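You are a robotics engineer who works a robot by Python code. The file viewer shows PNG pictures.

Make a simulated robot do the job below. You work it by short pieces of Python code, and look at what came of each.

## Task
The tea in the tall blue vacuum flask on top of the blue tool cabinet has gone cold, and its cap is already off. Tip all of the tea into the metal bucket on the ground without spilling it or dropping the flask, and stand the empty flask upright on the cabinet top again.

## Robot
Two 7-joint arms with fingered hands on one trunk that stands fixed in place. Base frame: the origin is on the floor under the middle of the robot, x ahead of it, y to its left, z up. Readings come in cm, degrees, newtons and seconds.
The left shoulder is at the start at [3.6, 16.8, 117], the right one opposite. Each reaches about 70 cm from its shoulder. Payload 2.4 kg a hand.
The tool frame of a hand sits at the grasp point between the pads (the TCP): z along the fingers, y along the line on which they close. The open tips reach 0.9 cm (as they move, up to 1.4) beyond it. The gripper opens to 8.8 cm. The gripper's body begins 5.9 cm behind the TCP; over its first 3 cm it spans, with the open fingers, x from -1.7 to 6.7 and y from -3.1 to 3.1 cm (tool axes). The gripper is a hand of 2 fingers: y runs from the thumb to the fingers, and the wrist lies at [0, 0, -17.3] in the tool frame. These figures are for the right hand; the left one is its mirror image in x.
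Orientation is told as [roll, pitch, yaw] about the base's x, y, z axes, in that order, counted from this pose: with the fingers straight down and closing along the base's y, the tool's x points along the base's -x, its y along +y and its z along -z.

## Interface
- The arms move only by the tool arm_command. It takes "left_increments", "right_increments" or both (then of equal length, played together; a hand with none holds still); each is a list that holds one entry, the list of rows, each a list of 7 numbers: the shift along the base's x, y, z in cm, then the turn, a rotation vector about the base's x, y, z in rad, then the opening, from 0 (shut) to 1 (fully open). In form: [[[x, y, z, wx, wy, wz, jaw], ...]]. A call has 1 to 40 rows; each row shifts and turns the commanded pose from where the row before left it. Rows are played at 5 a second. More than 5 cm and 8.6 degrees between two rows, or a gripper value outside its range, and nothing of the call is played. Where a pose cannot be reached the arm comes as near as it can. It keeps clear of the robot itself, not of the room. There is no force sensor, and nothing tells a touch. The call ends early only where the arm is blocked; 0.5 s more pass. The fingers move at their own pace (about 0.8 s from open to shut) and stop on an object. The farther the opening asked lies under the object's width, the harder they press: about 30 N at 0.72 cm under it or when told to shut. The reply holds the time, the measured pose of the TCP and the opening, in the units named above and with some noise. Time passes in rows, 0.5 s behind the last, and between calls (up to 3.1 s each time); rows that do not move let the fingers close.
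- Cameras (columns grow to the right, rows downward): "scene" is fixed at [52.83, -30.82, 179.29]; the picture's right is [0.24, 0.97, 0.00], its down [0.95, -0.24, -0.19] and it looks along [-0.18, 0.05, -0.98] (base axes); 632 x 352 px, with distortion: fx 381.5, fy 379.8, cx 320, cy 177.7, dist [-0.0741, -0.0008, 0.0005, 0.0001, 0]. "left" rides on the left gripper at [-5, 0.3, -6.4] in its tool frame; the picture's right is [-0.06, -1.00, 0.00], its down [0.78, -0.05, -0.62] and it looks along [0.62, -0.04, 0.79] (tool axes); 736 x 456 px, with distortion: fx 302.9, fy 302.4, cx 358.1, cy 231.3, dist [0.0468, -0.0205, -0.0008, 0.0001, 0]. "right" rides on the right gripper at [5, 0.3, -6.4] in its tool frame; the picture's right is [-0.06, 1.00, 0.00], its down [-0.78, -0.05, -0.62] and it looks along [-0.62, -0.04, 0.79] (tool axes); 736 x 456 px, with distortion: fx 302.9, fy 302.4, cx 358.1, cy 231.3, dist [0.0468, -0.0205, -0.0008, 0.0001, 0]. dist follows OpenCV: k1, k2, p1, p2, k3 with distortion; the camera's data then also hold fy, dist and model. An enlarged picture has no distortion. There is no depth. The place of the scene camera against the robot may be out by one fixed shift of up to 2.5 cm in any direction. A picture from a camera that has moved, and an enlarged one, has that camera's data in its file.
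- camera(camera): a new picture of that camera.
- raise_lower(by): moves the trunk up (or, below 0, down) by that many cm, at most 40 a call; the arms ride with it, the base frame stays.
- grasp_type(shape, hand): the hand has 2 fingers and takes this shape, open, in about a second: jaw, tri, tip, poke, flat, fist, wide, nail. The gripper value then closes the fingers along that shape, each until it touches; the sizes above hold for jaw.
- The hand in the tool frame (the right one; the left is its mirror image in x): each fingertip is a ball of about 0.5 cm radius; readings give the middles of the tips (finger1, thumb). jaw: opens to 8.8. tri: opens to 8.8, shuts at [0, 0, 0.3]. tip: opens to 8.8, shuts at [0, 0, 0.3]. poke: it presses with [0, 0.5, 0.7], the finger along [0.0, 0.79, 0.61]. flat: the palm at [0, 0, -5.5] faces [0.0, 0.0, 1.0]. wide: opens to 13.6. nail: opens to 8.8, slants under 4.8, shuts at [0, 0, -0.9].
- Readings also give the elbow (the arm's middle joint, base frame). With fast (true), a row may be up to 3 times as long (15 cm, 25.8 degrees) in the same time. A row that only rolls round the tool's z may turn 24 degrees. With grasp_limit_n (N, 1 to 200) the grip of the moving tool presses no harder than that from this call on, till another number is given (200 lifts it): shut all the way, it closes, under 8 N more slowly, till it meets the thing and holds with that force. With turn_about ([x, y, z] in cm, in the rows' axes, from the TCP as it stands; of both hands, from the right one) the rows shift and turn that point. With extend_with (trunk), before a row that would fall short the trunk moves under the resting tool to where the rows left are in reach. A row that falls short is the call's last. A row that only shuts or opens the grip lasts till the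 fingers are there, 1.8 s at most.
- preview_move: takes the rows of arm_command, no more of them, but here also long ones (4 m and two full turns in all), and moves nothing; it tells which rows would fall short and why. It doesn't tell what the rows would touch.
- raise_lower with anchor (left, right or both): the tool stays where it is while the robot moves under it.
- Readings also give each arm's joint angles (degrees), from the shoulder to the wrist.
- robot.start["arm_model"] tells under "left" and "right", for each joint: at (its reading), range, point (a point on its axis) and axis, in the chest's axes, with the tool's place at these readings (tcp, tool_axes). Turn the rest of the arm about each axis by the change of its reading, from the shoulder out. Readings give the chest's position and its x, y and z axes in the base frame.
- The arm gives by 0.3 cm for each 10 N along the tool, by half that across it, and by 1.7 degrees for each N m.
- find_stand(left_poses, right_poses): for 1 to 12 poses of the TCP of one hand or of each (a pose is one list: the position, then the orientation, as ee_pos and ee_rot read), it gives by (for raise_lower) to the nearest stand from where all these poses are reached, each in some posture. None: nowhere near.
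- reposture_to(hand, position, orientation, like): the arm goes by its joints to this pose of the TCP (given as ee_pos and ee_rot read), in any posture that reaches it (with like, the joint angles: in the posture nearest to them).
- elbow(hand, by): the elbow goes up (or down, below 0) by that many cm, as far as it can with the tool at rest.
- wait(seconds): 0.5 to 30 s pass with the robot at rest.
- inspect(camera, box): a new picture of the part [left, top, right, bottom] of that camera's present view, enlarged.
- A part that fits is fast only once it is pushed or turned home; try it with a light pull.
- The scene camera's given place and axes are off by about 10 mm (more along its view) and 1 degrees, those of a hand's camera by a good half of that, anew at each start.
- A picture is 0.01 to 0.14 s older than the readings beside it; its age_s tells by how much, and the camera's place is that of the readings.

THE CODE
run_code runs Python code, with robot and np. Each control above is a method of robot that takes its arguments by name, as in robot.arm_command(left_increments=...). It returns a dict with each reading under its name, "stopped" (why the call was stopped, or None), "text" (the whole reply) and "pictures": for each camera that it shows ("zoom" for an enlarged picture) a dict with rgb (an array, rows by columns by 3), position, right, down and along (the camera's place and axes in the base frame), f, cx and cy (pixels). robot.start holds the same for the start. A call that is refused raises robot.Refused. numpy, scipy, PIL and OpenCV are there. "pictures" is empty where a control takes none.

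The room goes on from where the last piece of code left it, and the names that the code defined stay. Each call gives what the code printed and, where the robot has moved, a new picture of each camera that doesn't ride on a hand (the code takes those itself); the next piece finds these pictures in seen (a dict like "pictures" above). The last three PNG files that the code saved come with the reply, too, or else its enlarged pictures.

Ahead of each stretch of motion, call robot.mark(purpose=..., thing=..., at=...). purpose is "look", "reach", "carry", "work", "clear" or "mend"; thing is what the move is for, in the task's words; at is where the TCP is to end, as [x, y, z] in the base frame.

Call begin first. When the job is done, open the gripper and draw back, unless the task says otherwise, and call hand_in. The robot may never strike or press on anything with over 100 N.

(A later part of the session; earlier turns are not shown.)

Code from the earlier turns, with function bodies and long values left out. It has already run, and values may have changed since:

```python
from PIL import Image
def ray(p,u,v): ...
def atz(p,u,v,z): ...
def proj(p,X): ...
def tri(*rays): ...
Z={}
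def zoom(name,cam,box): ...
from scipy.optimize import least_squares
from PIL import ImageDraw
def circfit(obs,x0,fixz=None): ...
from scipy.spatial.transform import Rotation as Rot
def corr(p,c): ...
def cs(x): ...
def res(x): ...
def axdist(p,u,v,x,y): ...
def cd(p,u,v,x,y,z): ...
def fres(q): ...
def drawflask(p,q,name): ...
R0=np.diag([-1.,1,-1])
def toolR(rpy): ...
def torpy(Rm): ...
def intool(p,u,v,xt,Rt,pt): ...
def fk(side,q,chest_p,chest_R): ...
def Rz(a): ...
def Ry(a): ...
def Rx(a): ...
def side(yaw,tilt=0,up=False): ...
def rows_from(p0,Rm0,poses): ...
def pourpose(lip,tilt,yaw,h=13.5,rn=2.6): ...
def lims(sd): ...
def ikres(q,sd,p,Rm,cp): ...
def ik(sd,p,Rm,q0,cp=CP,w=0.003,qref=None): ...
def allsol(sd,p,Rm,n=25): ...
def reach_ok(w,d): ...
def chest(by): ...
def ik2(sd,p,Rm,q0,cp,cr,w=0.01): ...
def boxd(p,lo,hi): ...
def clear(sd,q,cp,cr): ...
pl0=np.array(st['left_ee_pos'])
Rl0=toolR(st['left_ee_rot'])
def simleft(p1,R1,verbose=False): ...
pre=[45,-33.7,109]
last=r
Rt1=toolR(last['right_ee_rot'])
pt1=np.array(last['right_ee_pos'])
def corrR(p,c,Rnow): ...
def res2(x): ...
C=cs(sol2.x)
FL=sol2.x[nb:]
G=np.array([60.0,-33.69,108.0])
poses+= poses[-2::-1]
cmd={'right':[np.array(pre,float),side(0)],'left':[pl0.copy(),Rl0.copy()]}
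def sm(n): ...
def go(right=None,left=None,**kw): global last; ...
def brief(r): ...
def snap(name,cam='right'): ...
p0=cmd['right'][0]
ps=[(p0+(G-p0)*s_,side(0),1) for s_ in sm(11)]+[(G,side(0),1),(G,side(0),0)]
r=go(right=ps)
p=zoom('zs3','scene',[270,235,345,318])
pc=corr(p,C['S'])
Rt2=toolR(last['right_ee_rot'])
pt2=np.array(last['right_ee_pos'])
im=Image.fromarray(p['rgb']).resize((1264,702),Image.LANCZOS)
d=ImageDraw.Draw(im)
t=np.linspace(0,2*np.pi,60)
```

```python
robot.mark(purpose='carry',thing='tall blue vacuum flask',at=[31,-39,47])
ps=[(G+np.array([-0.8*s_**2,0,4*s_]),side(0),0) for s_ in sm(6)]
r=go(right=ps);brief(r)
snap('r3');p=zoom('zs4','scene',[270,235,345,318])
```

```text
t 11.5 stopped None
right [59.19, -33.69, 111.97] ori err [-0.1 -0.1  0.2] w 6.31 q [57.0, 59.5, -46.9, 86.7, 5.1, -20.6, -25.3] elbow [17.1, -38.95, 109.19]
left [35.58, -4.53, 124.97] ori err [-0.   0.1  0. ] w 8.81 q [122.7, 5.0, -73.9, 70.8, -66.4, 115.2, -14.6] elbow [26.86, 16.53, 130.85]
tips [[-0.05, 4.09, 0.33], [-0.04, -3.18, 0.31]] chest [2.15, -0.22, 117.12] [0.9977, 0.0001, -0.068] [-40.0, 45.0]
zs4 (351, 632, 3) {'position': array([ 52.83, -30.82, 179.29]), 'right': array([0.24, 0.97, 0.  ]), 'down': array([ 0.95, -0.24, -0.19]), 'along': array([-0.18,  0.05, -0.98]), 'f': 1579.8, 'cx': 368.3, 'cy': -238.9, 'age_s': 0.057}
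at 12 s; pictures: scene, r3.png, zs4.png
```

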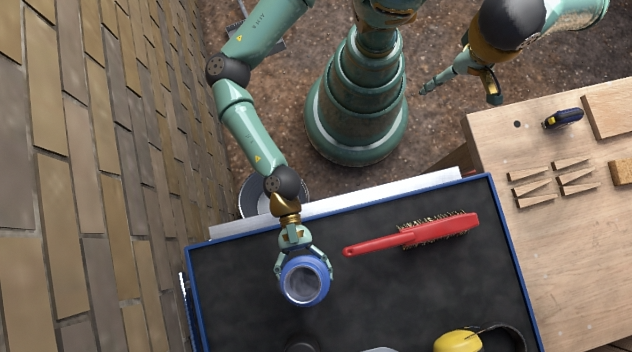

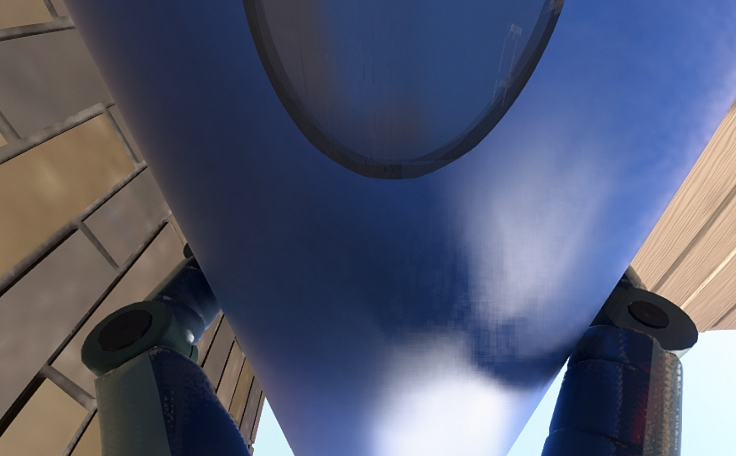

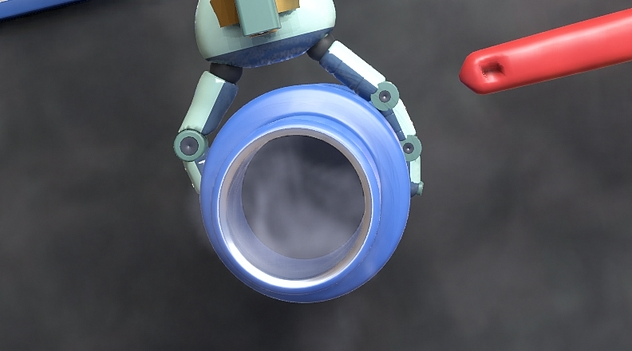

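```python
def fitcirc_known(p,ptsuv,rad,x0):
    f=least_squares(lambda x:[cd(p,u,v,x[0],x[1],x[2])-rad for u,v in ptsuv],x0);return f.x
for nm,m in (('zflask',[(243,163),(299,104),(354,160),(297,221)]),('zs3',[(231,234),(303,160),(375,232),(301,309)]),('zs4',[(219,207),(297,127),(373,205),(295,286)])):
    print(nm,fitcirc_known(corr(Z[nm],C['S']),m,2.62,[59,-33,122]))
print('shoulder',fitcirc_known(corr(Z['zs4'],C['S']),[(201,195),(411,190),(303,303),(232,272),(380,268)],3.77,[59,-33,119]))
def handfit(p,r,edges):
    Rn=toolR(r['right_ee_rot']);pn=np.array(r['right_ee_pos']);pc=corrR(p,C['R'],Rn)
    def f(x):
        c=pn+Rn@[0,x[0],x[1]];a=Rn@np.array([-1,x[2],x[3]]);a/=np.linalg.norm(a);e=[]
        for u,v in edges:
            o,d=ray(pc,u,v);n=np.cross(d,a);n/=np.linalg.norm(n);e.append(abs((c-o)@n)-3.77)
        return e
    s_=least_squares(f,[0,-.5,0,0]);print('axis y,z in tool',s_.x[:2],'tilt toward y,z deg',np.degrees(s_.x[2:]),np.round(s_.fun,2));return s_.x
handfit(Z['r2'],{'right_ee_rot':torpy(Rt2),'right_ee_pos':pt2},[(42,5),(120,143),(180,250),(270,405),(297,453),(735,70),(680,160),(620,258),(558,350),(494,453)])
HF=handfit(Z['r3'],last,[(66,5),(112,100),(172,215),(264,395),(295,453),(735,100),(690,170),(635,258),(566,360),(506,453)])
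```

```text
zflask [ 59.54 -33.67 120.77]
zs3 [ 59.67 -33.8  118.42]
zs4 [ 58.28 -33.53 122.47]
shoulder [ 58.19 -33.31 119.44]
axis y,z in tool [ 0.19 -0.86] tilt toward y,z deg [0.07 0.14] [-0.01 -0.01  0.02  0.   -0.01 -0.   -0.01  0.02 -0.01 -0.  ]
axis y,z in tool [ 0.31 -0.7 ] tilt toward y,z deg [-0.29 -1.19] [-0.02  0.    0.01  0.02 -0.02 -0.   -0.01  0.01 -0.   -0.  ]
at 12 s; pictures: none, as the robot has not moved
```

```python
from scipy.interpolate import CubicSpline
def spline(way,n):
    way=np.array(way,float);s_=np.r_[0,np.cumsum(np.linalg.norm(np.diff(way,axis=0),axis=1))];cs_=CubicSpline(s_/s_[-1],way,bc_type='natural');return cs_(sm(n))
way=[cmd['right'][0],[50,-34.8,112.3],[42,-36.8,111.5],[36,-38.5,106],[33,-39,95],[32,-38.7,84]]
path=spline(way,26)
print('min clear',min(min(boxd(p+[-0.7+3.8,0,dz],[47.3,-58,0],[100,10,97.7]),boxd(p+[-0.7+3.8,0,dz],[43.5,-58,0],[100,10,93.5])) for p in path for dz in(-12,-6,0)))
rp=[(p,side(0),0) for p in path]
lp=[(pl0+(np.array([24,2,134.])-pl0)*s_,Rl0,1) for s_ in list(sm(14))+[1]*12]
pv=robot.preview_move(right_increments=[rows_from(*cmd['right'],rp)],left_increments=[rows_from(*cmd['left'],lp)]);print(pv['text'])
if 'short' not in pv['text']:
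    r=go(right=rp,left=lp);brief(r);snap('r4');snap('l4','left')
```

```text
min clear 2.30659501191316
every row is in reach
left fingertips at the last pose, as now bent (base frame): [[23.8, 7.1, 133.8], [23.8, -2.8, 133.8]]
right fingertips at the last pose, as now bent (base frame): [[32.3, -34.6, 84.0], [32.3, -41.9, 84.0]]
t 17.7 stopped None
right [32.03, -38.67, 84.05] ori err [-0.1 -0.1 -0.1] w 6.23 q [13.1, 74.5, -78.8, 89.3, -87.7, -69.9, 74.4] elbow [5.41, -42.29, 107.45]
left [23.85, 2.13, 134.19] ori err [-0.   0.1  0. ] w 8.81 q [150.7, 20.3, -85.7, 84.2, -34.8, 114.2, -11.1] elbow [17.69, 23.6, 139.32]
tips [[-0.05, 4.09, 0.33], [-0.03, -3.16, 0.23]] chest [1.84, -0.25, 117.21] [0.9978, 0.0001, -0.066] [-40.0, 45.0]
at 18 s; pictures: scene, r4.png, l4.png
```

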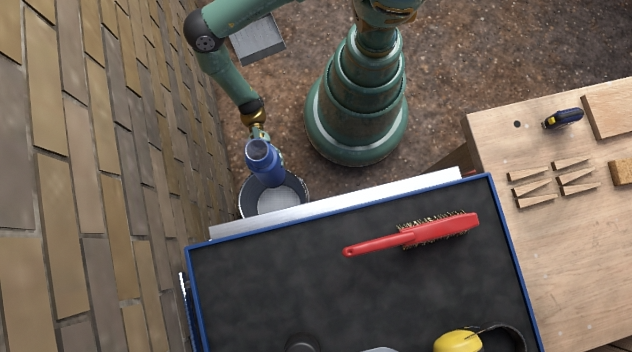

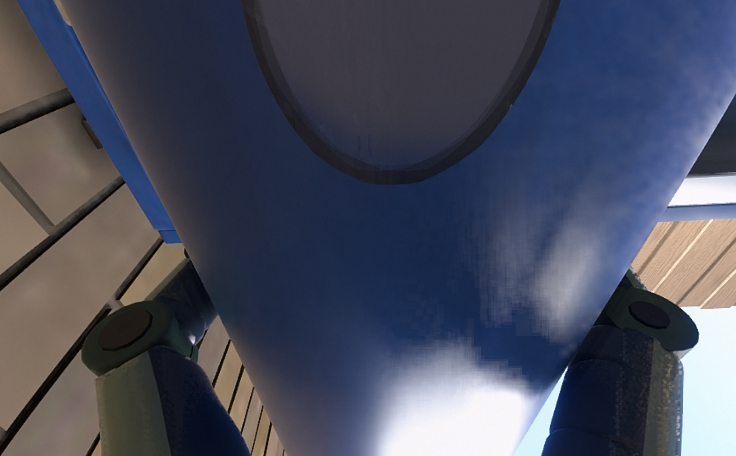

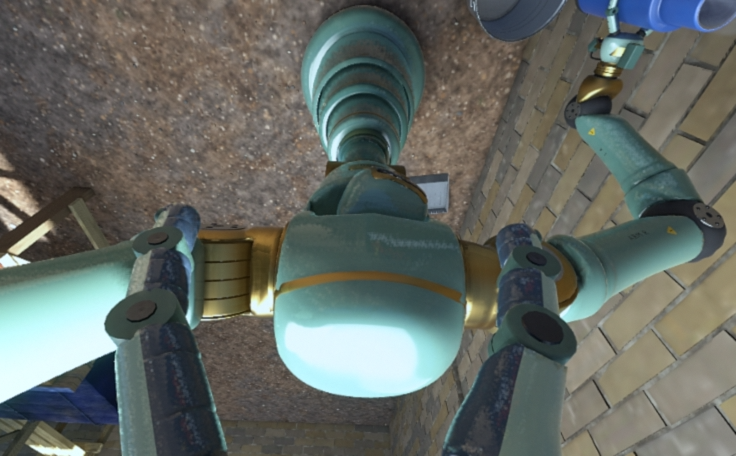

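```python
HF=handfit(Z['r4'],last,[(56,5),(110,110),(183,243),(255,385),(287,453),(735,100),(668,208),(630,268),(572,360),(513,453)])
qn=np.array(last['right_joint angles']);pn=np.array(last['right_ee_pos'])
def ik3(sd,p,Rm,q0,cp,cr,w=0.01):
    lo,hi=lims(sd).T.copy();lo[6]=-400;hi[6]=400
    def f(q):
        a,b,_=fk(sd,q,cp,cr);return np.r_[a-p,Rot.from_matrix(b@Rm.T).as_rotvec()*30,w*(q-q0)]
    s=least_squares(f,np.clip(q0,lo+1e-3,hi-1e-3),bounds=(lo,hi),xtol=1e-5,ftol=1e-5);return s.x,np.linalg.norm(s.fun[:6])
q=qn.copy()
for by in (-12,-25,-37):
    cp,cr=chest(by);q,e=ik3('right',pn+[0,0,by],side(0),q,cp,cr)
print(np.round(q),fk('right',q,cp,cr)[2][3]);qlow=q
BK=np.array([31.7,-44.5,0])
def ppose(t,yaw,z,back=3.5):
    sg=np.sign(t) if t!=0 else 1;Rf=Rz(yaw)@Rx(t);dirn=Rz(yaw)@np.array([0,-sg,0.])
    lip=BK-back*dirn+[0,0,z];return lip-Rf@np.array([-0.9,-sg*2.6+0.3,13]),side(yaw,t)
prof=((10,57),(30,50),(45,44),(60,39),(75,35),(90,33),(110,32),(130,32))
for yaw,sg in ((0,1),(20,1),(35,1),(-20,1),(-35,1),(-75,-1),(-90,-1)):
    q=qlow.copy();print('yaw',yaw,sg)
    for i,(t,z) in enumerate(prof):
        a,b=ppose(sg*t,yaw*(0.5 if i==0 else 1),z);q,e=ik3('right',a,b,q,cp,cr)
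        if t in(30,90,130):print('  ',t,np.round(a,1),np.round(q),round(e,2),np.round(fk('right',q,cp,cr)[2][3]),np.round(fk('right',q,cp,cr)[2][5]))
```

```text
axis y,z in tool [ 0.35 -1.08] tilt toward y,z deg [-0.33 -2.03] [ 0.01  0.01 -0.02 -0.02  0.02 -0.   -0.   -0.    0.01 -0.  ]
[ 13.  78. -77.  94. -90. -81.  74.] [ 10.94 -42.7   71.54]
yaw 0 1
   30 [ 32.6 -32.5  39.9] [ 16.  60. -78.  82. -92. -80.  99.] 0.01 [ 11. -39.  64.] [ 15. -32.  40.]
   90 [ 32.6 -28.   35.3] [ 17.  47. -80.  69. -94. -81. 158.] 0.0 [ 11. -35.  59.] [ 15. -28.  35.]
   130 [ 32.6 -32.5  42.1] [ 16.  65. -79.  89. -91. -80. 196.] 0.01 [ 11. -40.  66.] [ 15. -33.  42.]
yaw 20 1
   30 [ 28.4 -32.9  39.9] [  16.   63.  -85.   71. -112.  -84.  113.] 0.02 [ 11. -40.  65.] [ 12. -39.  40.]
   90 [ 26.9 -28.7  35.3] [  17.   51.  -90.   60. -110.  -87.  171.] 0.0 [ 11. -36.  60.] [ 11. -35.  35.]
   130 [ 28.4 -32.9  42.1] [  21.   68.  -92.   79. -109.  -85.  210.] 0.01 [ 12. -41.  67.] [ 12. -39.  42.]
yaw 35 1
   30 [ 25.6 -34.2  39.9] [  18.   62.  -90.   58. -125.  -92.  124.] 0.03 [ 11. -39.  65.] [ 11. -44.  40.]
   90 [ 23.  -30.5  35.3] [  17.   49.  -95.   44. -121.  -97.  182.] 0.01 [ 10. -35.  60.] [  9. -40.  35.]
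   130 [ 25.6 -34.2  42.1] [  24.   68.  -99.   67. -122.  -92.  220.] 0.01 [ 12. -41.  67.] [ 11. -44.  42.]
yaw -20 1
   30 [ 36.6 -33.5  39.9] [ 18.  54. -70.  84. -74. -81.  85.] 0.01 [ 12. -37.  62.] [ 20. -28.  40.]
   90 [ 38.2 -29.3  35.3] [ 20.  39. -69.  68. -79. -78. 147.] 0.0 [ 13. -32.  57.] [ 22. -23.  35.]
   130 [ 36.6 -33.6  42.1] [ 13.  57. -64.  92. -75. -79. 181.] 0.01 [ 11. -38.  63.] [ 20. -28.  42.]
yaw -35 1
   30 [ 39.3 -35.2  39.9] [ 21.  48. -64.  81. -63. -84.  78.] 0.01 [ 13. -35.  60.] [ 25. -25.  40.]
   90 [ 41.9 -31.5  35.3] [ 25.  32. -62.  61. -70. -79. 141.] 0.0 [ 15. -29.  56.] [ 28. -22.  35.]
   130 [ 39.3 -35.2  42.1] [ 14.  49. -54.  89. -66. -81. 172.] 0.01 [ 11. -36.  60.] [ 25. -25.  42.]
yaw -75 -1
   30 [ 19.8 -48.6  40.2] [   8.   59.  -66.   83.  -28. -107.   39.] 0.01 [  9. -39.  64.] [ 15. -32.  40.]
   90 [ 16.  -49.6  35.9] [  12.   51.  -79.   66.  -22. -102.   -8.] 0.01 [ 10. -36.  61.] [ 12. -33.  36.]
   130 [ 20.7 -48.4  42.6] [  22.   65.  -85.   91.  -18. -113.  -56.] 0.01 [ 12. -40.  66.] [ 16. -32.  43.]
yaw -90 -1
   30 [ 19.2 -45.4  40.2] [   3.   51.  -50.   86.  -26. -115.   29.] 0.04 [  8. -36.  61.] [ 19. -28.  40.]
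   90 [ 15.2 -45.4  35.9] [   9.   46.  -64.   72.  -19. -111.  -17.] 0.01 [  9. -35.  59.] [ 15. -28.  36.]
   130 [ 20.1 -45.4  42.6] [  -4.   51.  -37.   93.  -34. -115.  -80.] 0.04 [  6. -37.  62.] [ 20. -28.  43.]
at 18 s; pictures: none, as the robot has not moved
```

```python
r=robot.raise_lower(by=-38);last=r
cmd['right'][0]=cmd['right'][0]+[0,0,-38];cmd['left'][0]=cmd['left'][0]+[0,0,-38]
brief(r);print(r['text'][:200]);snap('r5');snap('l5','left');zoom('zs5','scene',[205,110,335,235])
```

```text
t 22.9 stopped None
right [31.94, -38.6, 45.98] ori err [-0.   0.1 -0.2] w 6.21 q [-3.2, 77.3, -53.7, 95.5, -94.1, -77.2, 73.8] elbow [9.11, -42.57, 70.05]
left [23.76, 2.38, 96.16] ori err [ 0.2  0.1 -0.1] w 8.81 q [167.5, 20.7, -70.9, 92.5, -28.2, 115.3, 6.9] elbow [24.86, 23.94, 100.95]
tips [[0.01, 3.94, 0.23], [-0.03, -3.16, 0.23]] chest [9.36, -0.17, 79.13] [0.9314, 0.0007, -0.364] [-2.0, 83.0]
time: 22.9
left_ee_pos: [23.76, 2.38, 96.16]
left_ee_rot: [0.3, 0.2, -0.1]
left_gripper_width: 8.81
left_shape: jaw
left_fingertips: [[0.02, 4.92, 0.24], [0.0, -4.95, 0.32]]
left_joint angles: [167.5,
zs5 (351, 632, 3) {'position': array([ 52.83, -30.82, 179.29]), 'right': array([0.24, 0.97, 0.  ]), 'down': array([ 0.95, -0.24, -0.19]), 'along': array([-0.18,  0.05, -0.98]), 'f': 1057.2, 'cx': 455.9, 'cy': 190.1, 'age_s': 0.088}
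at 23 s; pictures: scene, r5.png, l5.png, zs5.png
```

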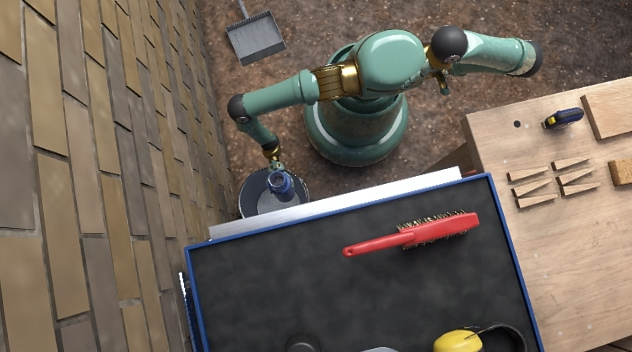

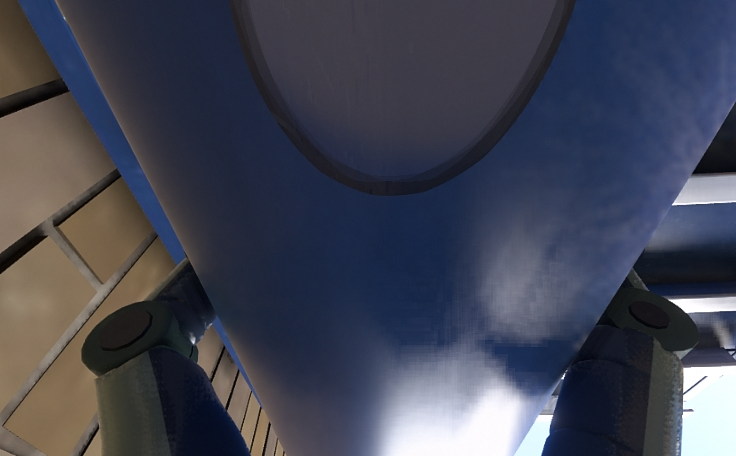

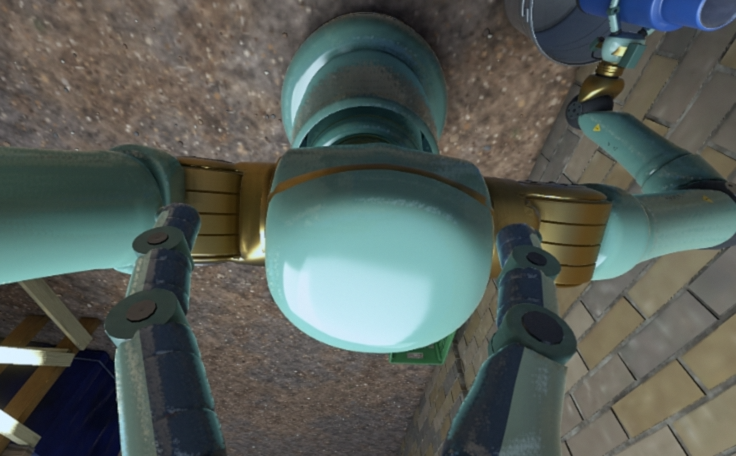

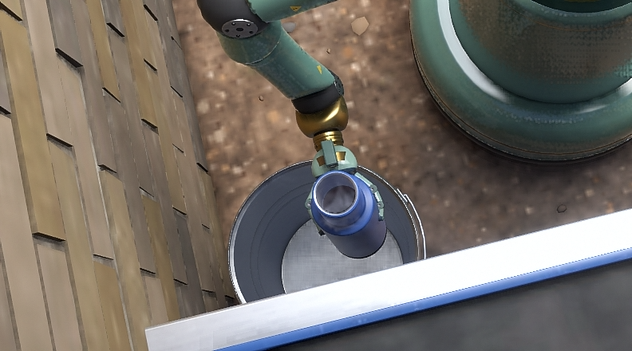

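```python
HF=handfit(Z['r5'],last,[(55,5),(121,132),(187,257),(252,385),(286,453),(735,103),(680,200),(635,267),(572,367),(514,453)])
cp=np.array(last['chest position']);cr=np.array(last['chest axes']).T;qlow=np.array(last['right_joint angles'])
ctr=np.array([0,HF[0],HF[1]]);ax=np.array([-1,HF[2],HF[3]]);ax/=np.linalg.norm(ax)
def flaskpts():
    t=np.linspace(0,2*np.pi,16,endpoint=False);P_=[]
    for h,rr in [(h,3.8) for h in np.linspace(-12,7,8)]+[(h,2.75) for h in(9,11,13)]:
        P_+=list(ctr+ax*h+np.c_[0*t,rr*np.cos(t),rr*np.sin(t)])
    for x in(-3,0,3,6.7):
        for y in(-3.5,3.5):
            for z in(-5,-9):P_.append([x,y,z])
    for y in(-5.3,5.3):
        for z in(-3.5,0.5):P_.append([0,y,z])
    for z in(-13,-17.3):P_+=list(np.c_[4.5*np.cos(t),4.5*np.sin(t),z+0*t])
    return np.array(P_)
FP=flaskpts()
def clearance(p,Rm):
    X=FP@Rm.T+p;rr=np.hypot(X[:,0]-BK[0],X[:,1]-BK[1])
    drim=np.where(X[:,2]>26.5,np.hypot(rr-13.9,X[:,2]-26.5),np.maximum(abs(rr-13.2)-0.9,0))
    return drim.min(),(X[:,1]+63).min(),(43.5-X[:,0]).min()
def gpose(t,psi,gam,z,back=3.5,lat=0):
    d=np.array([np.cos(np.radians(psi)),np.sin(np.radians(psi)),0]);k=np.cross([0,0,1],d)
    Rm=Rot.from_rotvec(k*np.radians(t)).as_matrix()@side(gam)
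    dl=side(gam).T@d
    lip=BK-back*d+lat*k+[0,0,z];return lip-Rm@(ctr+13*ax+2.6*dl),Rm
prof=((15,55),(30,49),(45,43),(60,38),(75,34),(90,32),(100,31),(110,31),(120,31),(130,31))
for psi,gam in((-90,0),(-105,-15),(-70,0),(-60,0),(10,-65),(5,-70),(10,-80),(15,-55)):
    q=qlow.copy();ps=[];cl=[];qs=[]
    for i,(t,z) in enumerate(prof):
        a,b=gpose(t,psi,gam*(0.6 if i==0 else 1),z);ps.append((a,b,0));cl.append(clearance(a,b));q,e=ik3('right',a,b,q,cp,cr);qs.append(q)
    pv=robot.preview_move(right_increments=[rows_from(*cmd['right'],ps)])
    print(psi,gam,np.round(np.min(cl,0),1),'q6',np.round([q[5] for q in qs]),'qend',np.round(q),'\n   ',pv['text'].split('\n')[0])
```

```text
axis y,z in tool [ 0.31 -0.96] tilt toward y,z deg [-0.38 -2.28] [ 0.   -0.   -0.    0.    0.   -0.02  0.01  0.    0.02 -0.01]
-90 0 [ 1.3 18.6  7. ] q6 [-72. -71. -72. -73. -73. -73. -73. -73. -73. -74.] qend [  9.  63. -62.  89. -96. -74. 196.] 
    right hand would fall short: row 8, 9, 10 (row 8: joint 7 at its end (1 is at the shoulder); short by 0.4 cm and 2.0 degrees; another posture of the arm reaches the last pose; with extend_with the robot looks for a place from which the rows are in reach)
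-105 -15 [ 1.3 18.4 -0.2] q6 [-72. -71. -70. -71. -71. -71. -71. -71. -71. -71.] qend [  7.  56. -51.  92. -84. -71. 184.] 
    right hand would fall short: row 10 (row 10: joint 7 at its end (1 is at the shoulder); short by 2.3 cm and 10.0 degrees; another posture of the arm reaches the last pose; with extend_with the robot looks for a place from which the rows are in reach)
-70 0 [ 1.  17.6  9.8] q6 [-74. -68. -64. -61. -58. -57. -57. -58. -59. -63.] qend [  16.   78.  -76.   86. -125.  -63.  220.] 
    right hand would fall short: row 8, 9, 10 (row 8: joint 7 at its end (1 is at the shoulder); short by 2.0 cm and 9.0 degrees; another posture of the arm reaches the last pose; with extend_with the robot looks for a place from which the rows are in reach)
-60 0 [ 0.8 14.3 10.2] q6 [-74. -67. -61. -55. -50. -48. -48. -50. -54. -60.] qend [  23.   81.  -80.   82. -146.  -60.  233.] 
    right hand would fall short: row 8, 9, 10 (row 8: joint 7 at its end (1 is at the shoulder); short by 2.3 cm and 11.0 degrees; another posture of the arm reaches the last pose; with extend_with the robot looks for a place from which the rows are in reach)
10 -65 [ 0.8  8.9 11.8] q6 [ -88.  -96.  -92.  -90.  -89.  -93.  -96. -100. -104. -108.] qend [  13.   67.  -60.   99.   -8. -108.  -65.] 
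    every row is in reach
5 -70 [ 0.8 11.4 11.9] q6 [ -90. -100.  -96.  -94.  -93.  -97. -100. -104. -108. -112.] qend [  15.   65.  -60.   99.   -4. -112.  -65.] 
    every row is in reach
10 -80 [ 1.   8.8 11.8] q6 [ -92. -105. -101.  -98.  -98. -101. -104. -108. -110. -113.] qend [  13.   63.  -65.   92.  -23. -113.  -64.] 
    every row is in reach
15 -55 [ 0.7  6.6 11.7] q6 [ -85.  -90.  -85.  -82.  -81.  -85.  -88.  -93.  -98. -103.] qend [  12.   70.  -60.  100.   -6. -103.  -65.] 
    every row is in reach
at 23 s; pictures: scene
```

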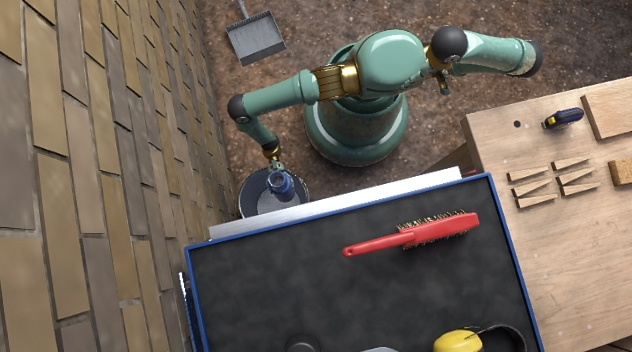

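```python
PSI,GAM=8,-66
for t in range(20,135,10):
    z=30.0
    while clearance(*gpose(t,PSI,GAM,z,back=3))[0]<3.3 or z<31: z+=0.25
    a,b=gpose(t,PSI,GAM,z,back=3);print(t,z,np.round(a,1),np.round(clearance(a,b),1))
```

```text
20 53.0 [ 22.3 -47.3  41.6] [ 3.4 11.9 14.6]
30 52.25 [ 20.4 -47.6  42.2] [ 3.3 11.4 14.6]
40 47.0 [ 18.8 -47.8  38.6] [ 3.3 10.9 14.6]
50 41.75 [ 17.5 -48.   35.2] [ 3.5 10.5 14.6]
60 38.75 [ 16.6 -48.1  34.3] [ 3.5 10.3 14.7]
70 37.0 [ 16.  -48.2  34.8] [ 3.4 10.1 14.7]
80 34.75 [ 15.9 -48.2  34.9] [ 3.5 10.  14.6]
90 32.0 [ 16.1 -48.2  34.4] [ 3.4 10.  14.4]
100 31.0 [ 16.7 -48.1  35.6] [ 4.6 10.1 13.7]
110 31.0 [ 17.7 -48.   37.7] [ 6.6 10.3 12.9]
120 31.0 [ 19.  -47.8  39.6] [ 8.1 10.6 12.1]
130 31.0 [ 20.6 -47.6  41.2] [ 9.2 11.  11.3]
at 23 s; pictures: none, as the robot has not moved
```

```python
from scipy.interpolate import PchipInterpolator
zprof=PchipInterpolator([0,20,30,40,50,60,70,80,90,100,110,140],[59,55.7,52.6,48.2,43.5,40,37.4,35,33,31.7,31,31])
def PP(t): return gpose(t,PSI,GAM,float(zprof(t)),back=3)
pstart=cmd['right'][0].copy()
def phase1(s_):
    t=50*s_;u=min(1,s_*1.15);a,b=gpose(t,PSI,GAM*u,float(zprof(t)),back=3)
    a0,_=gpose(0,PSI,0,59,back=3);return a+(pstart-a0)*(1-s_)**2,b
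ps=[phase1(s_)+(0,) for s_ in sm(22)]
print(np.round([clearance(a,b)[0] for a,b,_ in ps],1),np.round(np.min([clearance(a,b) for a,b,_ in ps],0),1))
rows=np.array(rows_from(*cmd['right'],ps));print(np.linalg.norm(rows[:,:3],axis=1).max(),np.degrees(np.linalg.norm(rows[:,3:6],axis=1)).max())
pv=robot.preview_move(right_increments=[rows_from(*cmd['right'],ps+[PP(t)+(0,) for t in range(55,135,5)])]);print(pv['text'])
if 'short' not in pv['text'] and min(clearance(a,b)[0] for a,b,_ in ps)>2.5:
    robot.mark(purpose='work',thing='tip the tea into the metal bucket',at=[float(v) for v in PP(130)[0]])
    r=go(right=ps);brief(r);snap('r6');zoom('zl6','left',[470,0,700,140]);zoom('zs6','scene',[205,110,335,235])
```

```text
[8.5 8.6 8.7 8.7 8.6 8.3 7.8 7.3 6.7 6.1 5.2 4.1 3.2 2.9 3.4 4.1 4.3 4.5 4.5 4.5 4.5 4.5] [ 2.9 10.5  8.4]
1.4149366703970294 6.179273216320751
every row is in reach
right fingertips at the last pose, as now bent (base frame): [[18.0, -47.1, 38.2], [22.7, -48.4, 43.5]]
t 27.5 stopped None
right [17.46, -47.98, 36.95] ori err [-0.  -0.  -0.1] w 6.12 q [-3.6, 60.6, -52.7, 90.1, -32.6, -95.8, 19.4] elbow [5.98, -39.24, 64.08]
left [23.77, 2.19, 96.17] ori err [ 0.2  0.1 -0.1] w 8.81 q [167.3, 20.8, -70.9, 92.6, -28.3, 115.2, 6.9] elbow [24.77, 23.78, 101.25]
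tips [[-0.01, 4.24, 0.26], [0.02, -2.87, 0.12]] chest [9.32, -0.17, 79.13] [0.9315, 0.0007, -0.3636] [-2.0, 83.0]
zl6 (454, 736, 3) {'position': array([ 28.99,   2.51, 102.62]), 'right': array([ 0.06, -1.  , -0.01]), 'down': array([-0.78, -0.05,  0.62]), 'along': array([-0.62, -0.03, -0.78]), 'f': 986.7, 'cx': -356.1, 'cy': 741.0, 'age_s': 0.024}
zs6 (351, 632, 3) {'position': array([ 52.83, -30.82, 179.29]), 'right': array([0.24, 0.97, 0.  ]), 'down': array([ 0.95, -0.24, -0.19]), 'along': array([-0.18,  0.05, -0.98]), 'f': 1057.2, 'cx': 455.9, 'cy': 190.1, 'age_s': 0.049}
at 28 s; pictures: scene, r6.png, zl6.png, zs6.png
```

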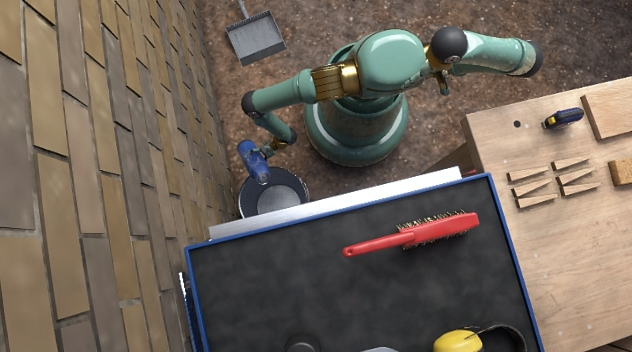

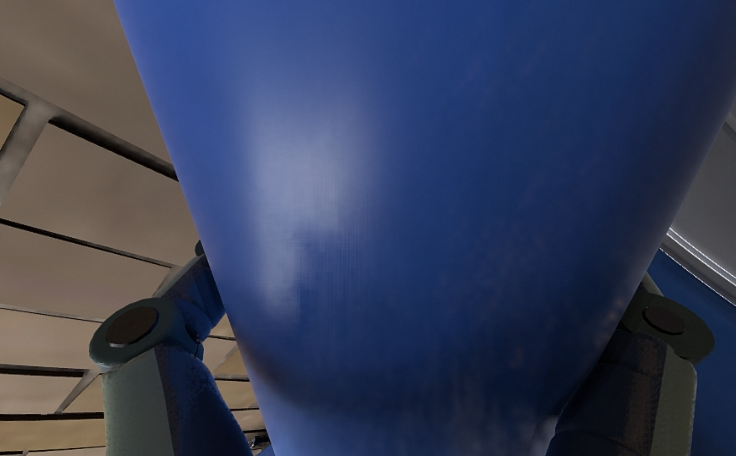

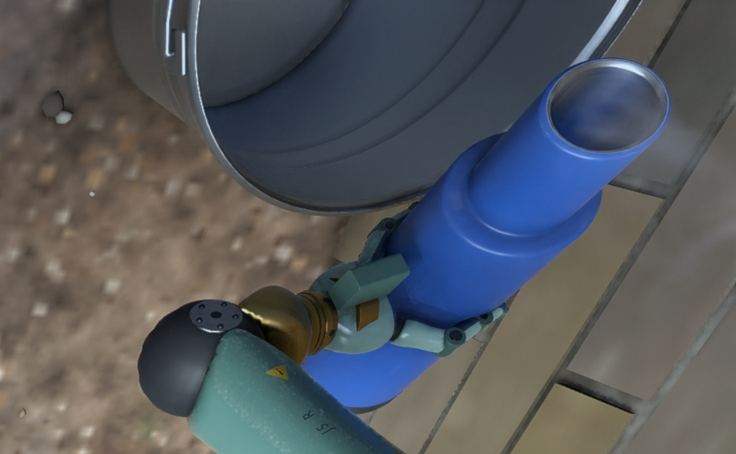

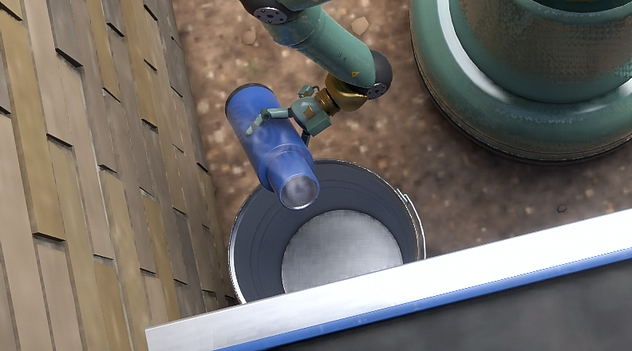

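```python
HF=handfit(Z['r6'],last,[(115,5),(177,177),(208,258),(245,370),(274,453),(735,106),(668,228),(640,280),(608,340)])
Rn=toolR(last['right_ee_rot']);pn=np.array(last['right_ee_pos'])
ctr2=np.array([0,HF[0],HF[1]]);ax2=np.array([-1,HF[2],HF[3]]);ax2/=np.linalg.norm(ax2)
print('mouth from hand fit',pn+Rn@(ctr2+13*ax2),'axis',Rn@ax2,np.degrees(np.arccos((Rn@ax2)[2])),'planned',pn+Rn@(ctr+13*ax))
print('mouth triangulated',tri(ray(corr(Z['zs6'],C['S']),299,191),ray(corr(Z['zl6'],C['L']),608,106)))
def drawheld(p,name,c,a):
    im=Image.fromarray(p['rgb']);d=ImageDraw.Draw(im);t=np.linspace(0,2*np.pi,40)
    e1=np.cross(a,[0,1,0.1]);e1/=np.linalg.norm(e1);e2=np.cross(a,e1)
    for h,rr in((-12,3.77),(7,3.77),(13,2.7)):
        uv=proj(p,c+a*h+rr*(np.outer(np.cos(t),e1)+np.outer(np.sin(t),e2)));d.line([tuple(x) for x in uv],fill='yellow')
    uv=proj(p,np.c_[BK[0]+13.7*np.cos(t),BK[1]+13.7*np.sin(t),26.1+0*t]);d.line([tuple(x) for x in uv],fill='red')
    im.save(name)
drawheld(corr(Z['zs6'],C['S']),'a.png',pn+Rn@ctr2,Rn@ax2);drawheld(corr(Z['zl6'],C['L']),'b.png',pn+Rn@ctr2,Rn@ax2)
```

```text
axis y,z in tool [ 0.68 -1.  ] tilt toward y,z deg [-1.52 -8.11] [ 0.    0.01 -0.02  0.01 -0.    0.01 -0.01 -0.    0.01]
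mouth from hand fit [ 26.55 -43.88  45.57] axis [0.69 0.22 0.69] 46.75182446414069 planned [ 26.99 -45.16  45.45]
mouth triangulated (array([ 26.23, -43.92,  45.38]), [np.float64(0.09758717315031316), np.float64(0.09758717315031568)])
at 28 s; pictures: a.png, b.png
```

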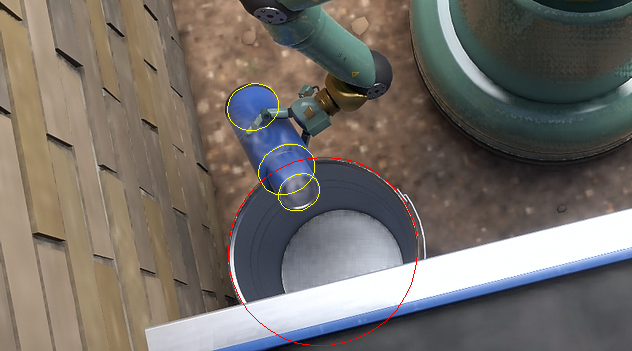

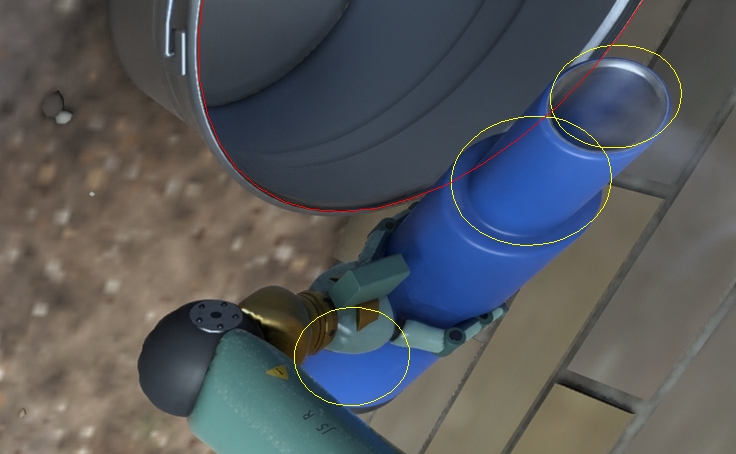

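```python
ctr=ctr2+0.3*np.array([1,0,0]);ax=ax2;FP=flaskpts()
PSI2,GAM2=11,-78
def PP2(t): return gpose(t,PSI2,GAM2,float(zprof(t))+0.6,back=2.5,lat=1.0)
pA,RA=cmd['right'];a50,b50=PP2(50);dp=pA-a50;dw=Rot.from_matrix(RA@b50.T).as_rotvec()
def PB(t):
    a,b=PP2(t);u=np.clip((t-50)/18,0,1);k=1-u*u*(3-2*u);return a+dp*k,Rot.from_rotvec(dw*k).as_matrix()@b
ts=[50.6,52,54,56.5,59,61.5,64,66,68,70,71.7,73.4,75,76.5,78,79.5,81,82.4,83.6,84.5,85]
ps=[PB(t)+(0,) for t in ts];rest=[PB(t)+(0,) for t in range(90,130,5)]
cl=np.array([clearance(a,b) for a,b,_ in ps+rest]);print(np.round(cl[:,0],1),cl.min(0))
for t in(50,70,90,125):
    a,b=PB(t);print(t,a,'mouth',a+b@(ctr+13*ax),'axis',b@ax)
pv=robot.preview_move(right_increments=[rows_from(*cmd['right'],ps+rest)]);print(pv['text'])
if 'short' not in pv['text'] and cl.min()>2.5:
    r=go(right=ps);brief(r);snap('r7');zoom('zl7','left',[470,0,700,140]);zoom('zs7','scene',[215,130,325,230])
```

```text
[4.  4.1 4.3 4.4 4.5 4.7 5.  5.2 5.1 4.9 4.8 4.7 4.7 4.6 4.6 4.6 4.6 4.6 4.6 4.6 4.6 4.9 5.3 5.8 6.4 7.2 8.  8.8 9.4] [ 3.99  7.11 11.35]
50 [ 17.55 -47.99  37.  ] mouth [ 26.4  -43.91  45.42] axis [0.69 0.23 0.69]
70 [ 17.03 -49.21  36.42] mouth [ 28.18 -44.17  40.44] axis [0.88 0.31 0.37]
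90 [ 17.26 -49.17  36.49] mouth [ 29.06 -44.    36.2 ] axis [0.94 0.33 0.03]
125 [ 21.12 -48.42  41.18] mouth [ 30.52 -43.71  33.73] axis [ 0.79  0.29 -0.54]
every row is in reach
right fingertips at the last pose, as now bent (base frame): [[18.7, -49.1, 37.7], [22.8, -48.4, 43.6]]
t 32.8 stopped None
right [16.92, -49.21, 36.33] ori err [ 0.  -0.   0.2] w 6.04 q [5.1, 53.0, -57.7, 75.5, -30.4, -102.6, -14.4] elbow [7.31, -37.09, 60.65]
left [23.77, 2.19, 96.17] ori err [ 0.2  0.1 -0.1] w 8.81 q [167.3, 20.7, -71.0, 92.6, -28.3, 115.2, 6.9] elbow [24.77, 23.78, 101.25]
tips [[-0.09, 4.43, 0.16], [-0.02, -2.66, 0.22]] chest [9.32, -0.15, 79.13] [0.9315, 0.0007, -0.3636] [-2.0, 83.0]
zl7 (454, 736, 3) {'position': array([ 28.99,   2.51, 102.62]), 'right': array([ 0.06, -1.  , -0.01]), 'down': array([-0.78, -0.05,  0.62]), 'along': array([-0.62, -0.03, -0.78]), 'f': 986.7, 'cx': -356.1, 'cy': 741.0, 'age_s': 0.035}
zs7 (351, 632, 3) {'position': array([ 52.83, -30.82, 179.29]), 'right': array([0.24, 0.97, 0.  ]), 'down': array([ 0.95, -0.24, -0.19]), 'along': array([-0.18,  0.05, -0.98]), 'f': 1324.8, 'cx': 490.8, 'cy': 167.4, 'age_s': 0.088}
at 34 s; pictures: scene, r7.png, zl7.png, zs7.png
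```

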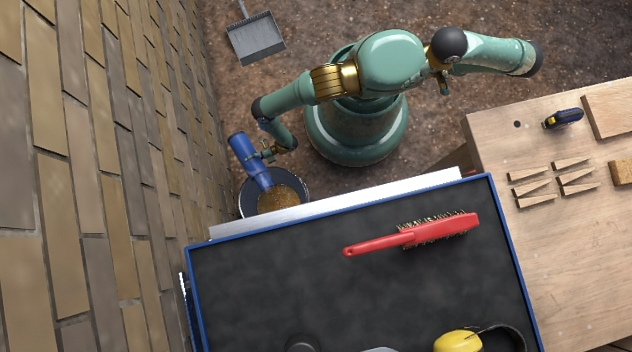

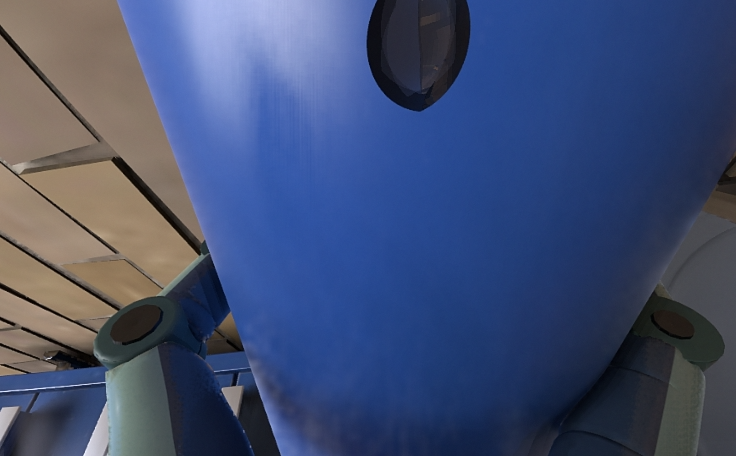

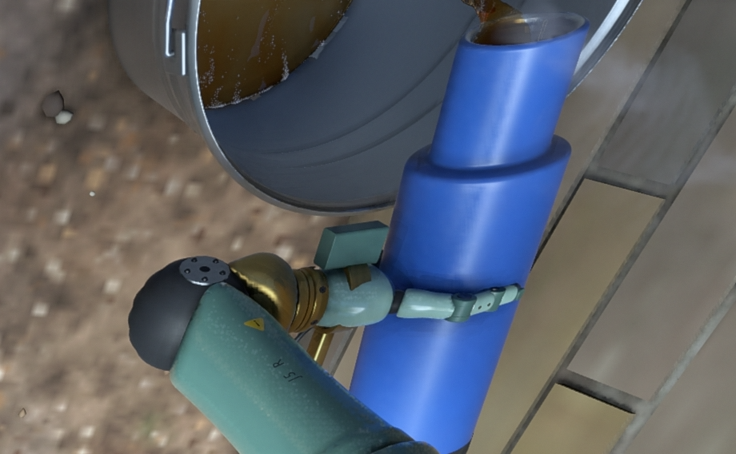

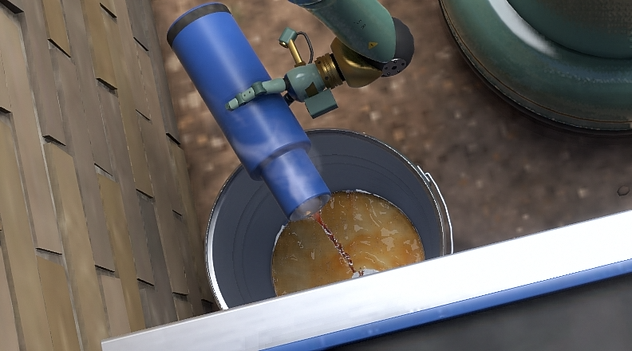

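```python
ts=[86,87.5,89,90.5,92,94,96,98.5,101,104,107,110,113,116,119,121.5,123.5,124.6,125]+[125]*8
ps=[PB(t)+(0,) for t in ts]
r=go(right=ps);brief(r);snap('r8');zoom('zl8','left',[470,0,700,140]);zoom('zs8','scene',[215,130,325,230])
```

```text
t 42.2 stopped None
right [20.97, -48.41, 41.21] ori err [ 0.  -0.2  0.1] w 6.0 q [11.7, 62.7, -62.6, 91.5, -23.7, -110.7, -59.9] elbow [9.7, -39.64, 63.81]
left [23.77, 2.2, 96.17] ori err [ 0.2  0.1 -0.1] w 8.81 q [167.3, 20.7, -71.0, 92.6, -28.3, 115.2, 6.9] elbow [24.77, 23.78, 101.25]
tips [[-0.09, 4.43, 0.16], [0.02, -2.73, 0.17]] chest [9.33, -0.13, 79.13] [0.9315, 0.0006, -0.3637] [-2.0, 83.0]
zl8 (454, 736, 3) {'position': array([ 28.99,   2.52, 102.62]), 'right': array([ 0.06, -1.  , -0.01]), 'down': array([-0.78, -0.05,  0.62]), 'along': array([-0.62, -0.03, -0.78]), 'f': 986.7, 'cx': -356.1, 'cy': 741.0, 'age_s': 0.024}
zs8 (351, 632, 3) {'position': array([ 52.83, -30.82, 179.29]), 'right': array([0.24, 0.97, 0.  ]), 'down': array([ 0.95, -0.24, -0.19]), 'along': array([-0.18,  0.05, -0.98]), 'f': 1324.8, 'cx': 490.8, 'cy': 167.4, 'age_s': 0.068}
at 43 s; pictures: scene, r8.png, zl8.png, zs8.png
```

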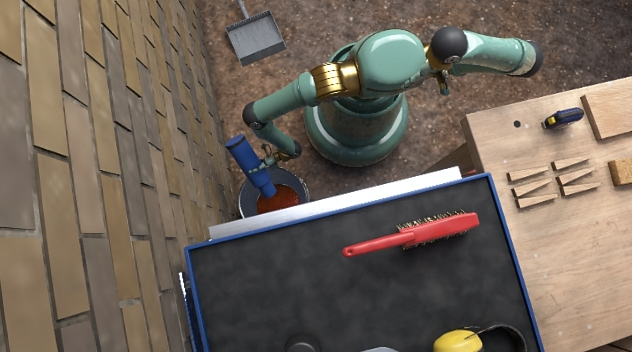

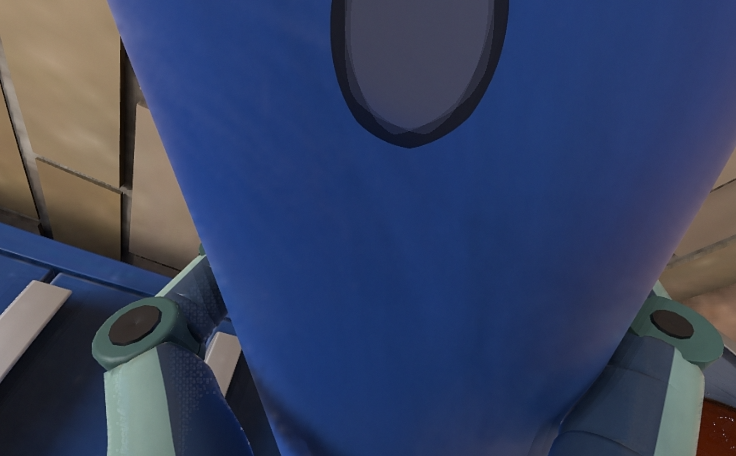

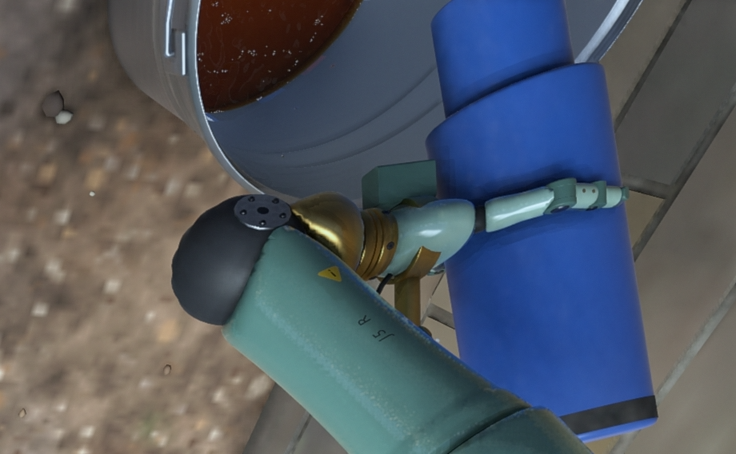

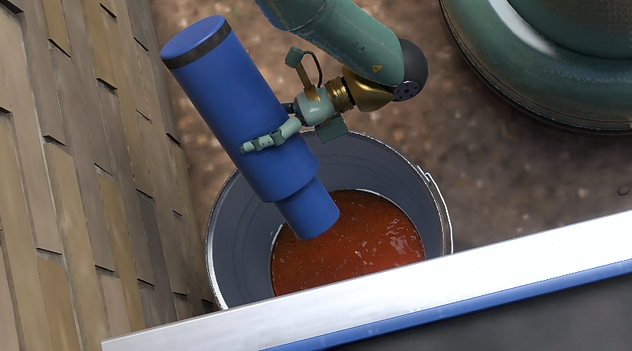

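```python
zoom('zs9','scene',[250,175,305,220])
HF=handfit(Z['r8'],last,[(106,3),(160,140),(205,253),(245,370),(279,453),(735,148),(690,222),(655,285),(615,350)])
Rn=toolR(last['right_ee_rot']);ax3=np.array([-1,HF[2],HF[3]]);ax3/=np.linalg.norm(ax3);print('true tilt',np.degrees(np.arccos((Rn@ax3)[2])))
```

```text
zs9 (351, 632, 3) {'position': array([ 52.83, -30.82, 179.29]), 'right': array([0.24, 0.97, 0.  ]), 'down': array([ 0.95, -0.24, -0.19]), 'along': array([-0.18,  0.05, -0.98]), 'f': 2951.6, 'cx': 645.6, 'cy': 21.3, 'age_s': 0.051}
axis y,z in tool [ 0.67 -1.07] tilt toward y,z deg [-0.8  -7.04] [ 0.   -0.01 -0.02  0.04 -0.02  0.   -0.01  0.01 -0.  ]
true tilt 123.59219765934098
at 45 s; pictures: zs9.png
```

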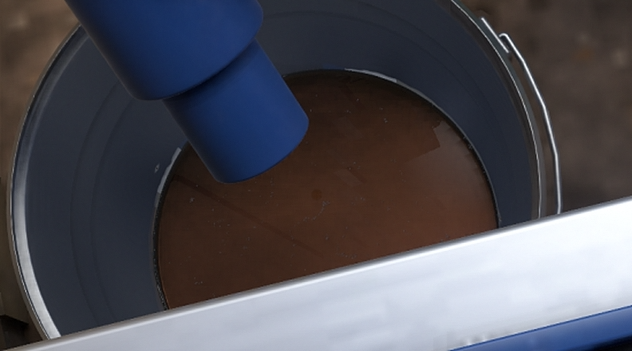

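```python
pA,RA=cmd['right'];pend=np.array([32.5,-38.7,50]);Rend=Ry(5)@side(0)
def back_(s_):
    t=125*(1-s_);u=np.clip((s_-0.3)/0.7,0,1);u=u*u*(3-2*u)*0.4+0.6*u
    a,b=gpose(t,PSI2,GAM2*(1-u),float(zprof(t))+0.6+4*s_,back=2.5,lat=1.0)
    a1,b1=gpose(0,PSI2,0,float(zprof(0))+4.6,back=2.5,lat=1.0)
    k=np.clip((s_-0.5)/0.5,0,1)**2
    return a+(pend-a1)*k,Rot.from_rotvec([0,np.radians(5)*k,0]).as_matrix()@b
def ease(n,r=0.2):
    v=np.minimum(1,np.minimum((np.arange(n)+.5)/(r*n),(n-np.arange(n)-.5)/(r*n)));return np.cumsum(v)/v.sum()
ps=[back_(s_)+(0,) for s_ in ease(28)]
cl=np.array([clearance(a,b) for a,b,_ in ps]);print(cl.min(0))
rows=np.array(rows_from(*cmd['right'],ps));mx=np.degrees(np.linalg.norm(rows[:,3:6],axis=1)).max();print(np.linalg.norm(rows[:,:3],axis=1).max(),mx)
pv=robot.preview_move(right_increments=[rows.tolist()]);print(pv['text'])
if 'short' not in pv['text'] and cl.min()>3 and mx<8.5:
    robot.mark(purpose='carry',thing='empty flask back to the cabinet top',at=[60.3,-34.0,108])
    r=go(right=ps);brief(r)
    if r['stopped'] is None and np.linalg.norm(np.array(r['right_ee_pos'])-pend)<1:
        r=robot.raise_lower(by=38);last=r
        cmd['right'][0]=cmd['right'][0]+[0,0,38];cmd['left'][0]=cmd['left'][0]+[0,0,38]
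        brief(r)
    snap('r10');zoom('zl10','left',[520,0,736,110]);zoom('zs10','scene',[215,110,325,230])
```

```text
[3.45 7.13 7.6 ]
2.311233640662498 8.018866925573528
every row is in reach
right fingertips at the last pose, as now bent (base frame): [[32.6, -34.4, 50.0], [32.7, -41.6, 50.0]]
t 50.9 stopped None
right [32.47, -38.81, 50.02] ori err [-0.1  0.2  0.2] w 5.93 q [-9.9, 90.8, -50.6, 108.7, -85.3, -77.5, 71.2] elbow [11.55, -43.68, 75.94]
left [23.77, 2.2, 96.17] ori err [ 0.2  0.1 -0.1] w 8.81 q [167.5, 20.7, -70.9, 92.4, -28.2, 115.3, 6.9] elbow [24.73, 24.12, 100.91]
tips [[-0.02, 4.33, 0.03], [0.02, -2.73, 0.17]] chest [9.4, -0.14, 79.06] [0.9312, 0.0006, -0.3646] [-2.0, 83.0]
t 55.9 stopped None
right [32.53, -38.87, 87.83] ori err [ 0.2 -0.1  0.1] w 5.93 q [-10.9, 83.3, -49.4, 101.9, -84.3, -59.5, 70.3] elbow [3.9, -43.19, 111.4]
left [23.95, 2.05, 134.06] ori err [ 0.2 -0.1  0.1] w 8.81 q [148.7, 20.0, -83.0, 84.3, -36.3, 115.1, -9.4] elbow [18.68, 23.53, 138.77]
tips [[-0.02, 4.33, 0.03], [0.02, -2.73, 0.17]] chest [1.89, -0.16, 117.08] [0.9979, 0.0001, -0.0654] [-40.0, 45.0]
zl10 (454, 736, 3) {'position': array([ 28.98,   2.33, 140.63]), 'right': array([ 0.06, -1.  , -0.  ]), 'down': array([-0.78, -0.05,  0.62]), 'along': array([-0.62, -0.03, -0.79]), 'f': 1029.6, 'cx': -536.3, 'cy': 796.8, 'age_s': 0.047}
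zs10 (351, 632, 3) {'position': array([ 52.83, -30.82, 179.29]), 'right': array([0.24, 0.97, 0.  ]), 'down': array([ 0.95, -0.24, -0.19]), 'along': array([-0.18,  0.05, -0.98]), 'f': 1103.0, 'cx': 461.8, 'cy': 198.1, 'age_s': 0.101}
at 56 s; pictures: scene, r10.png, zl10.png, zs10.png
```

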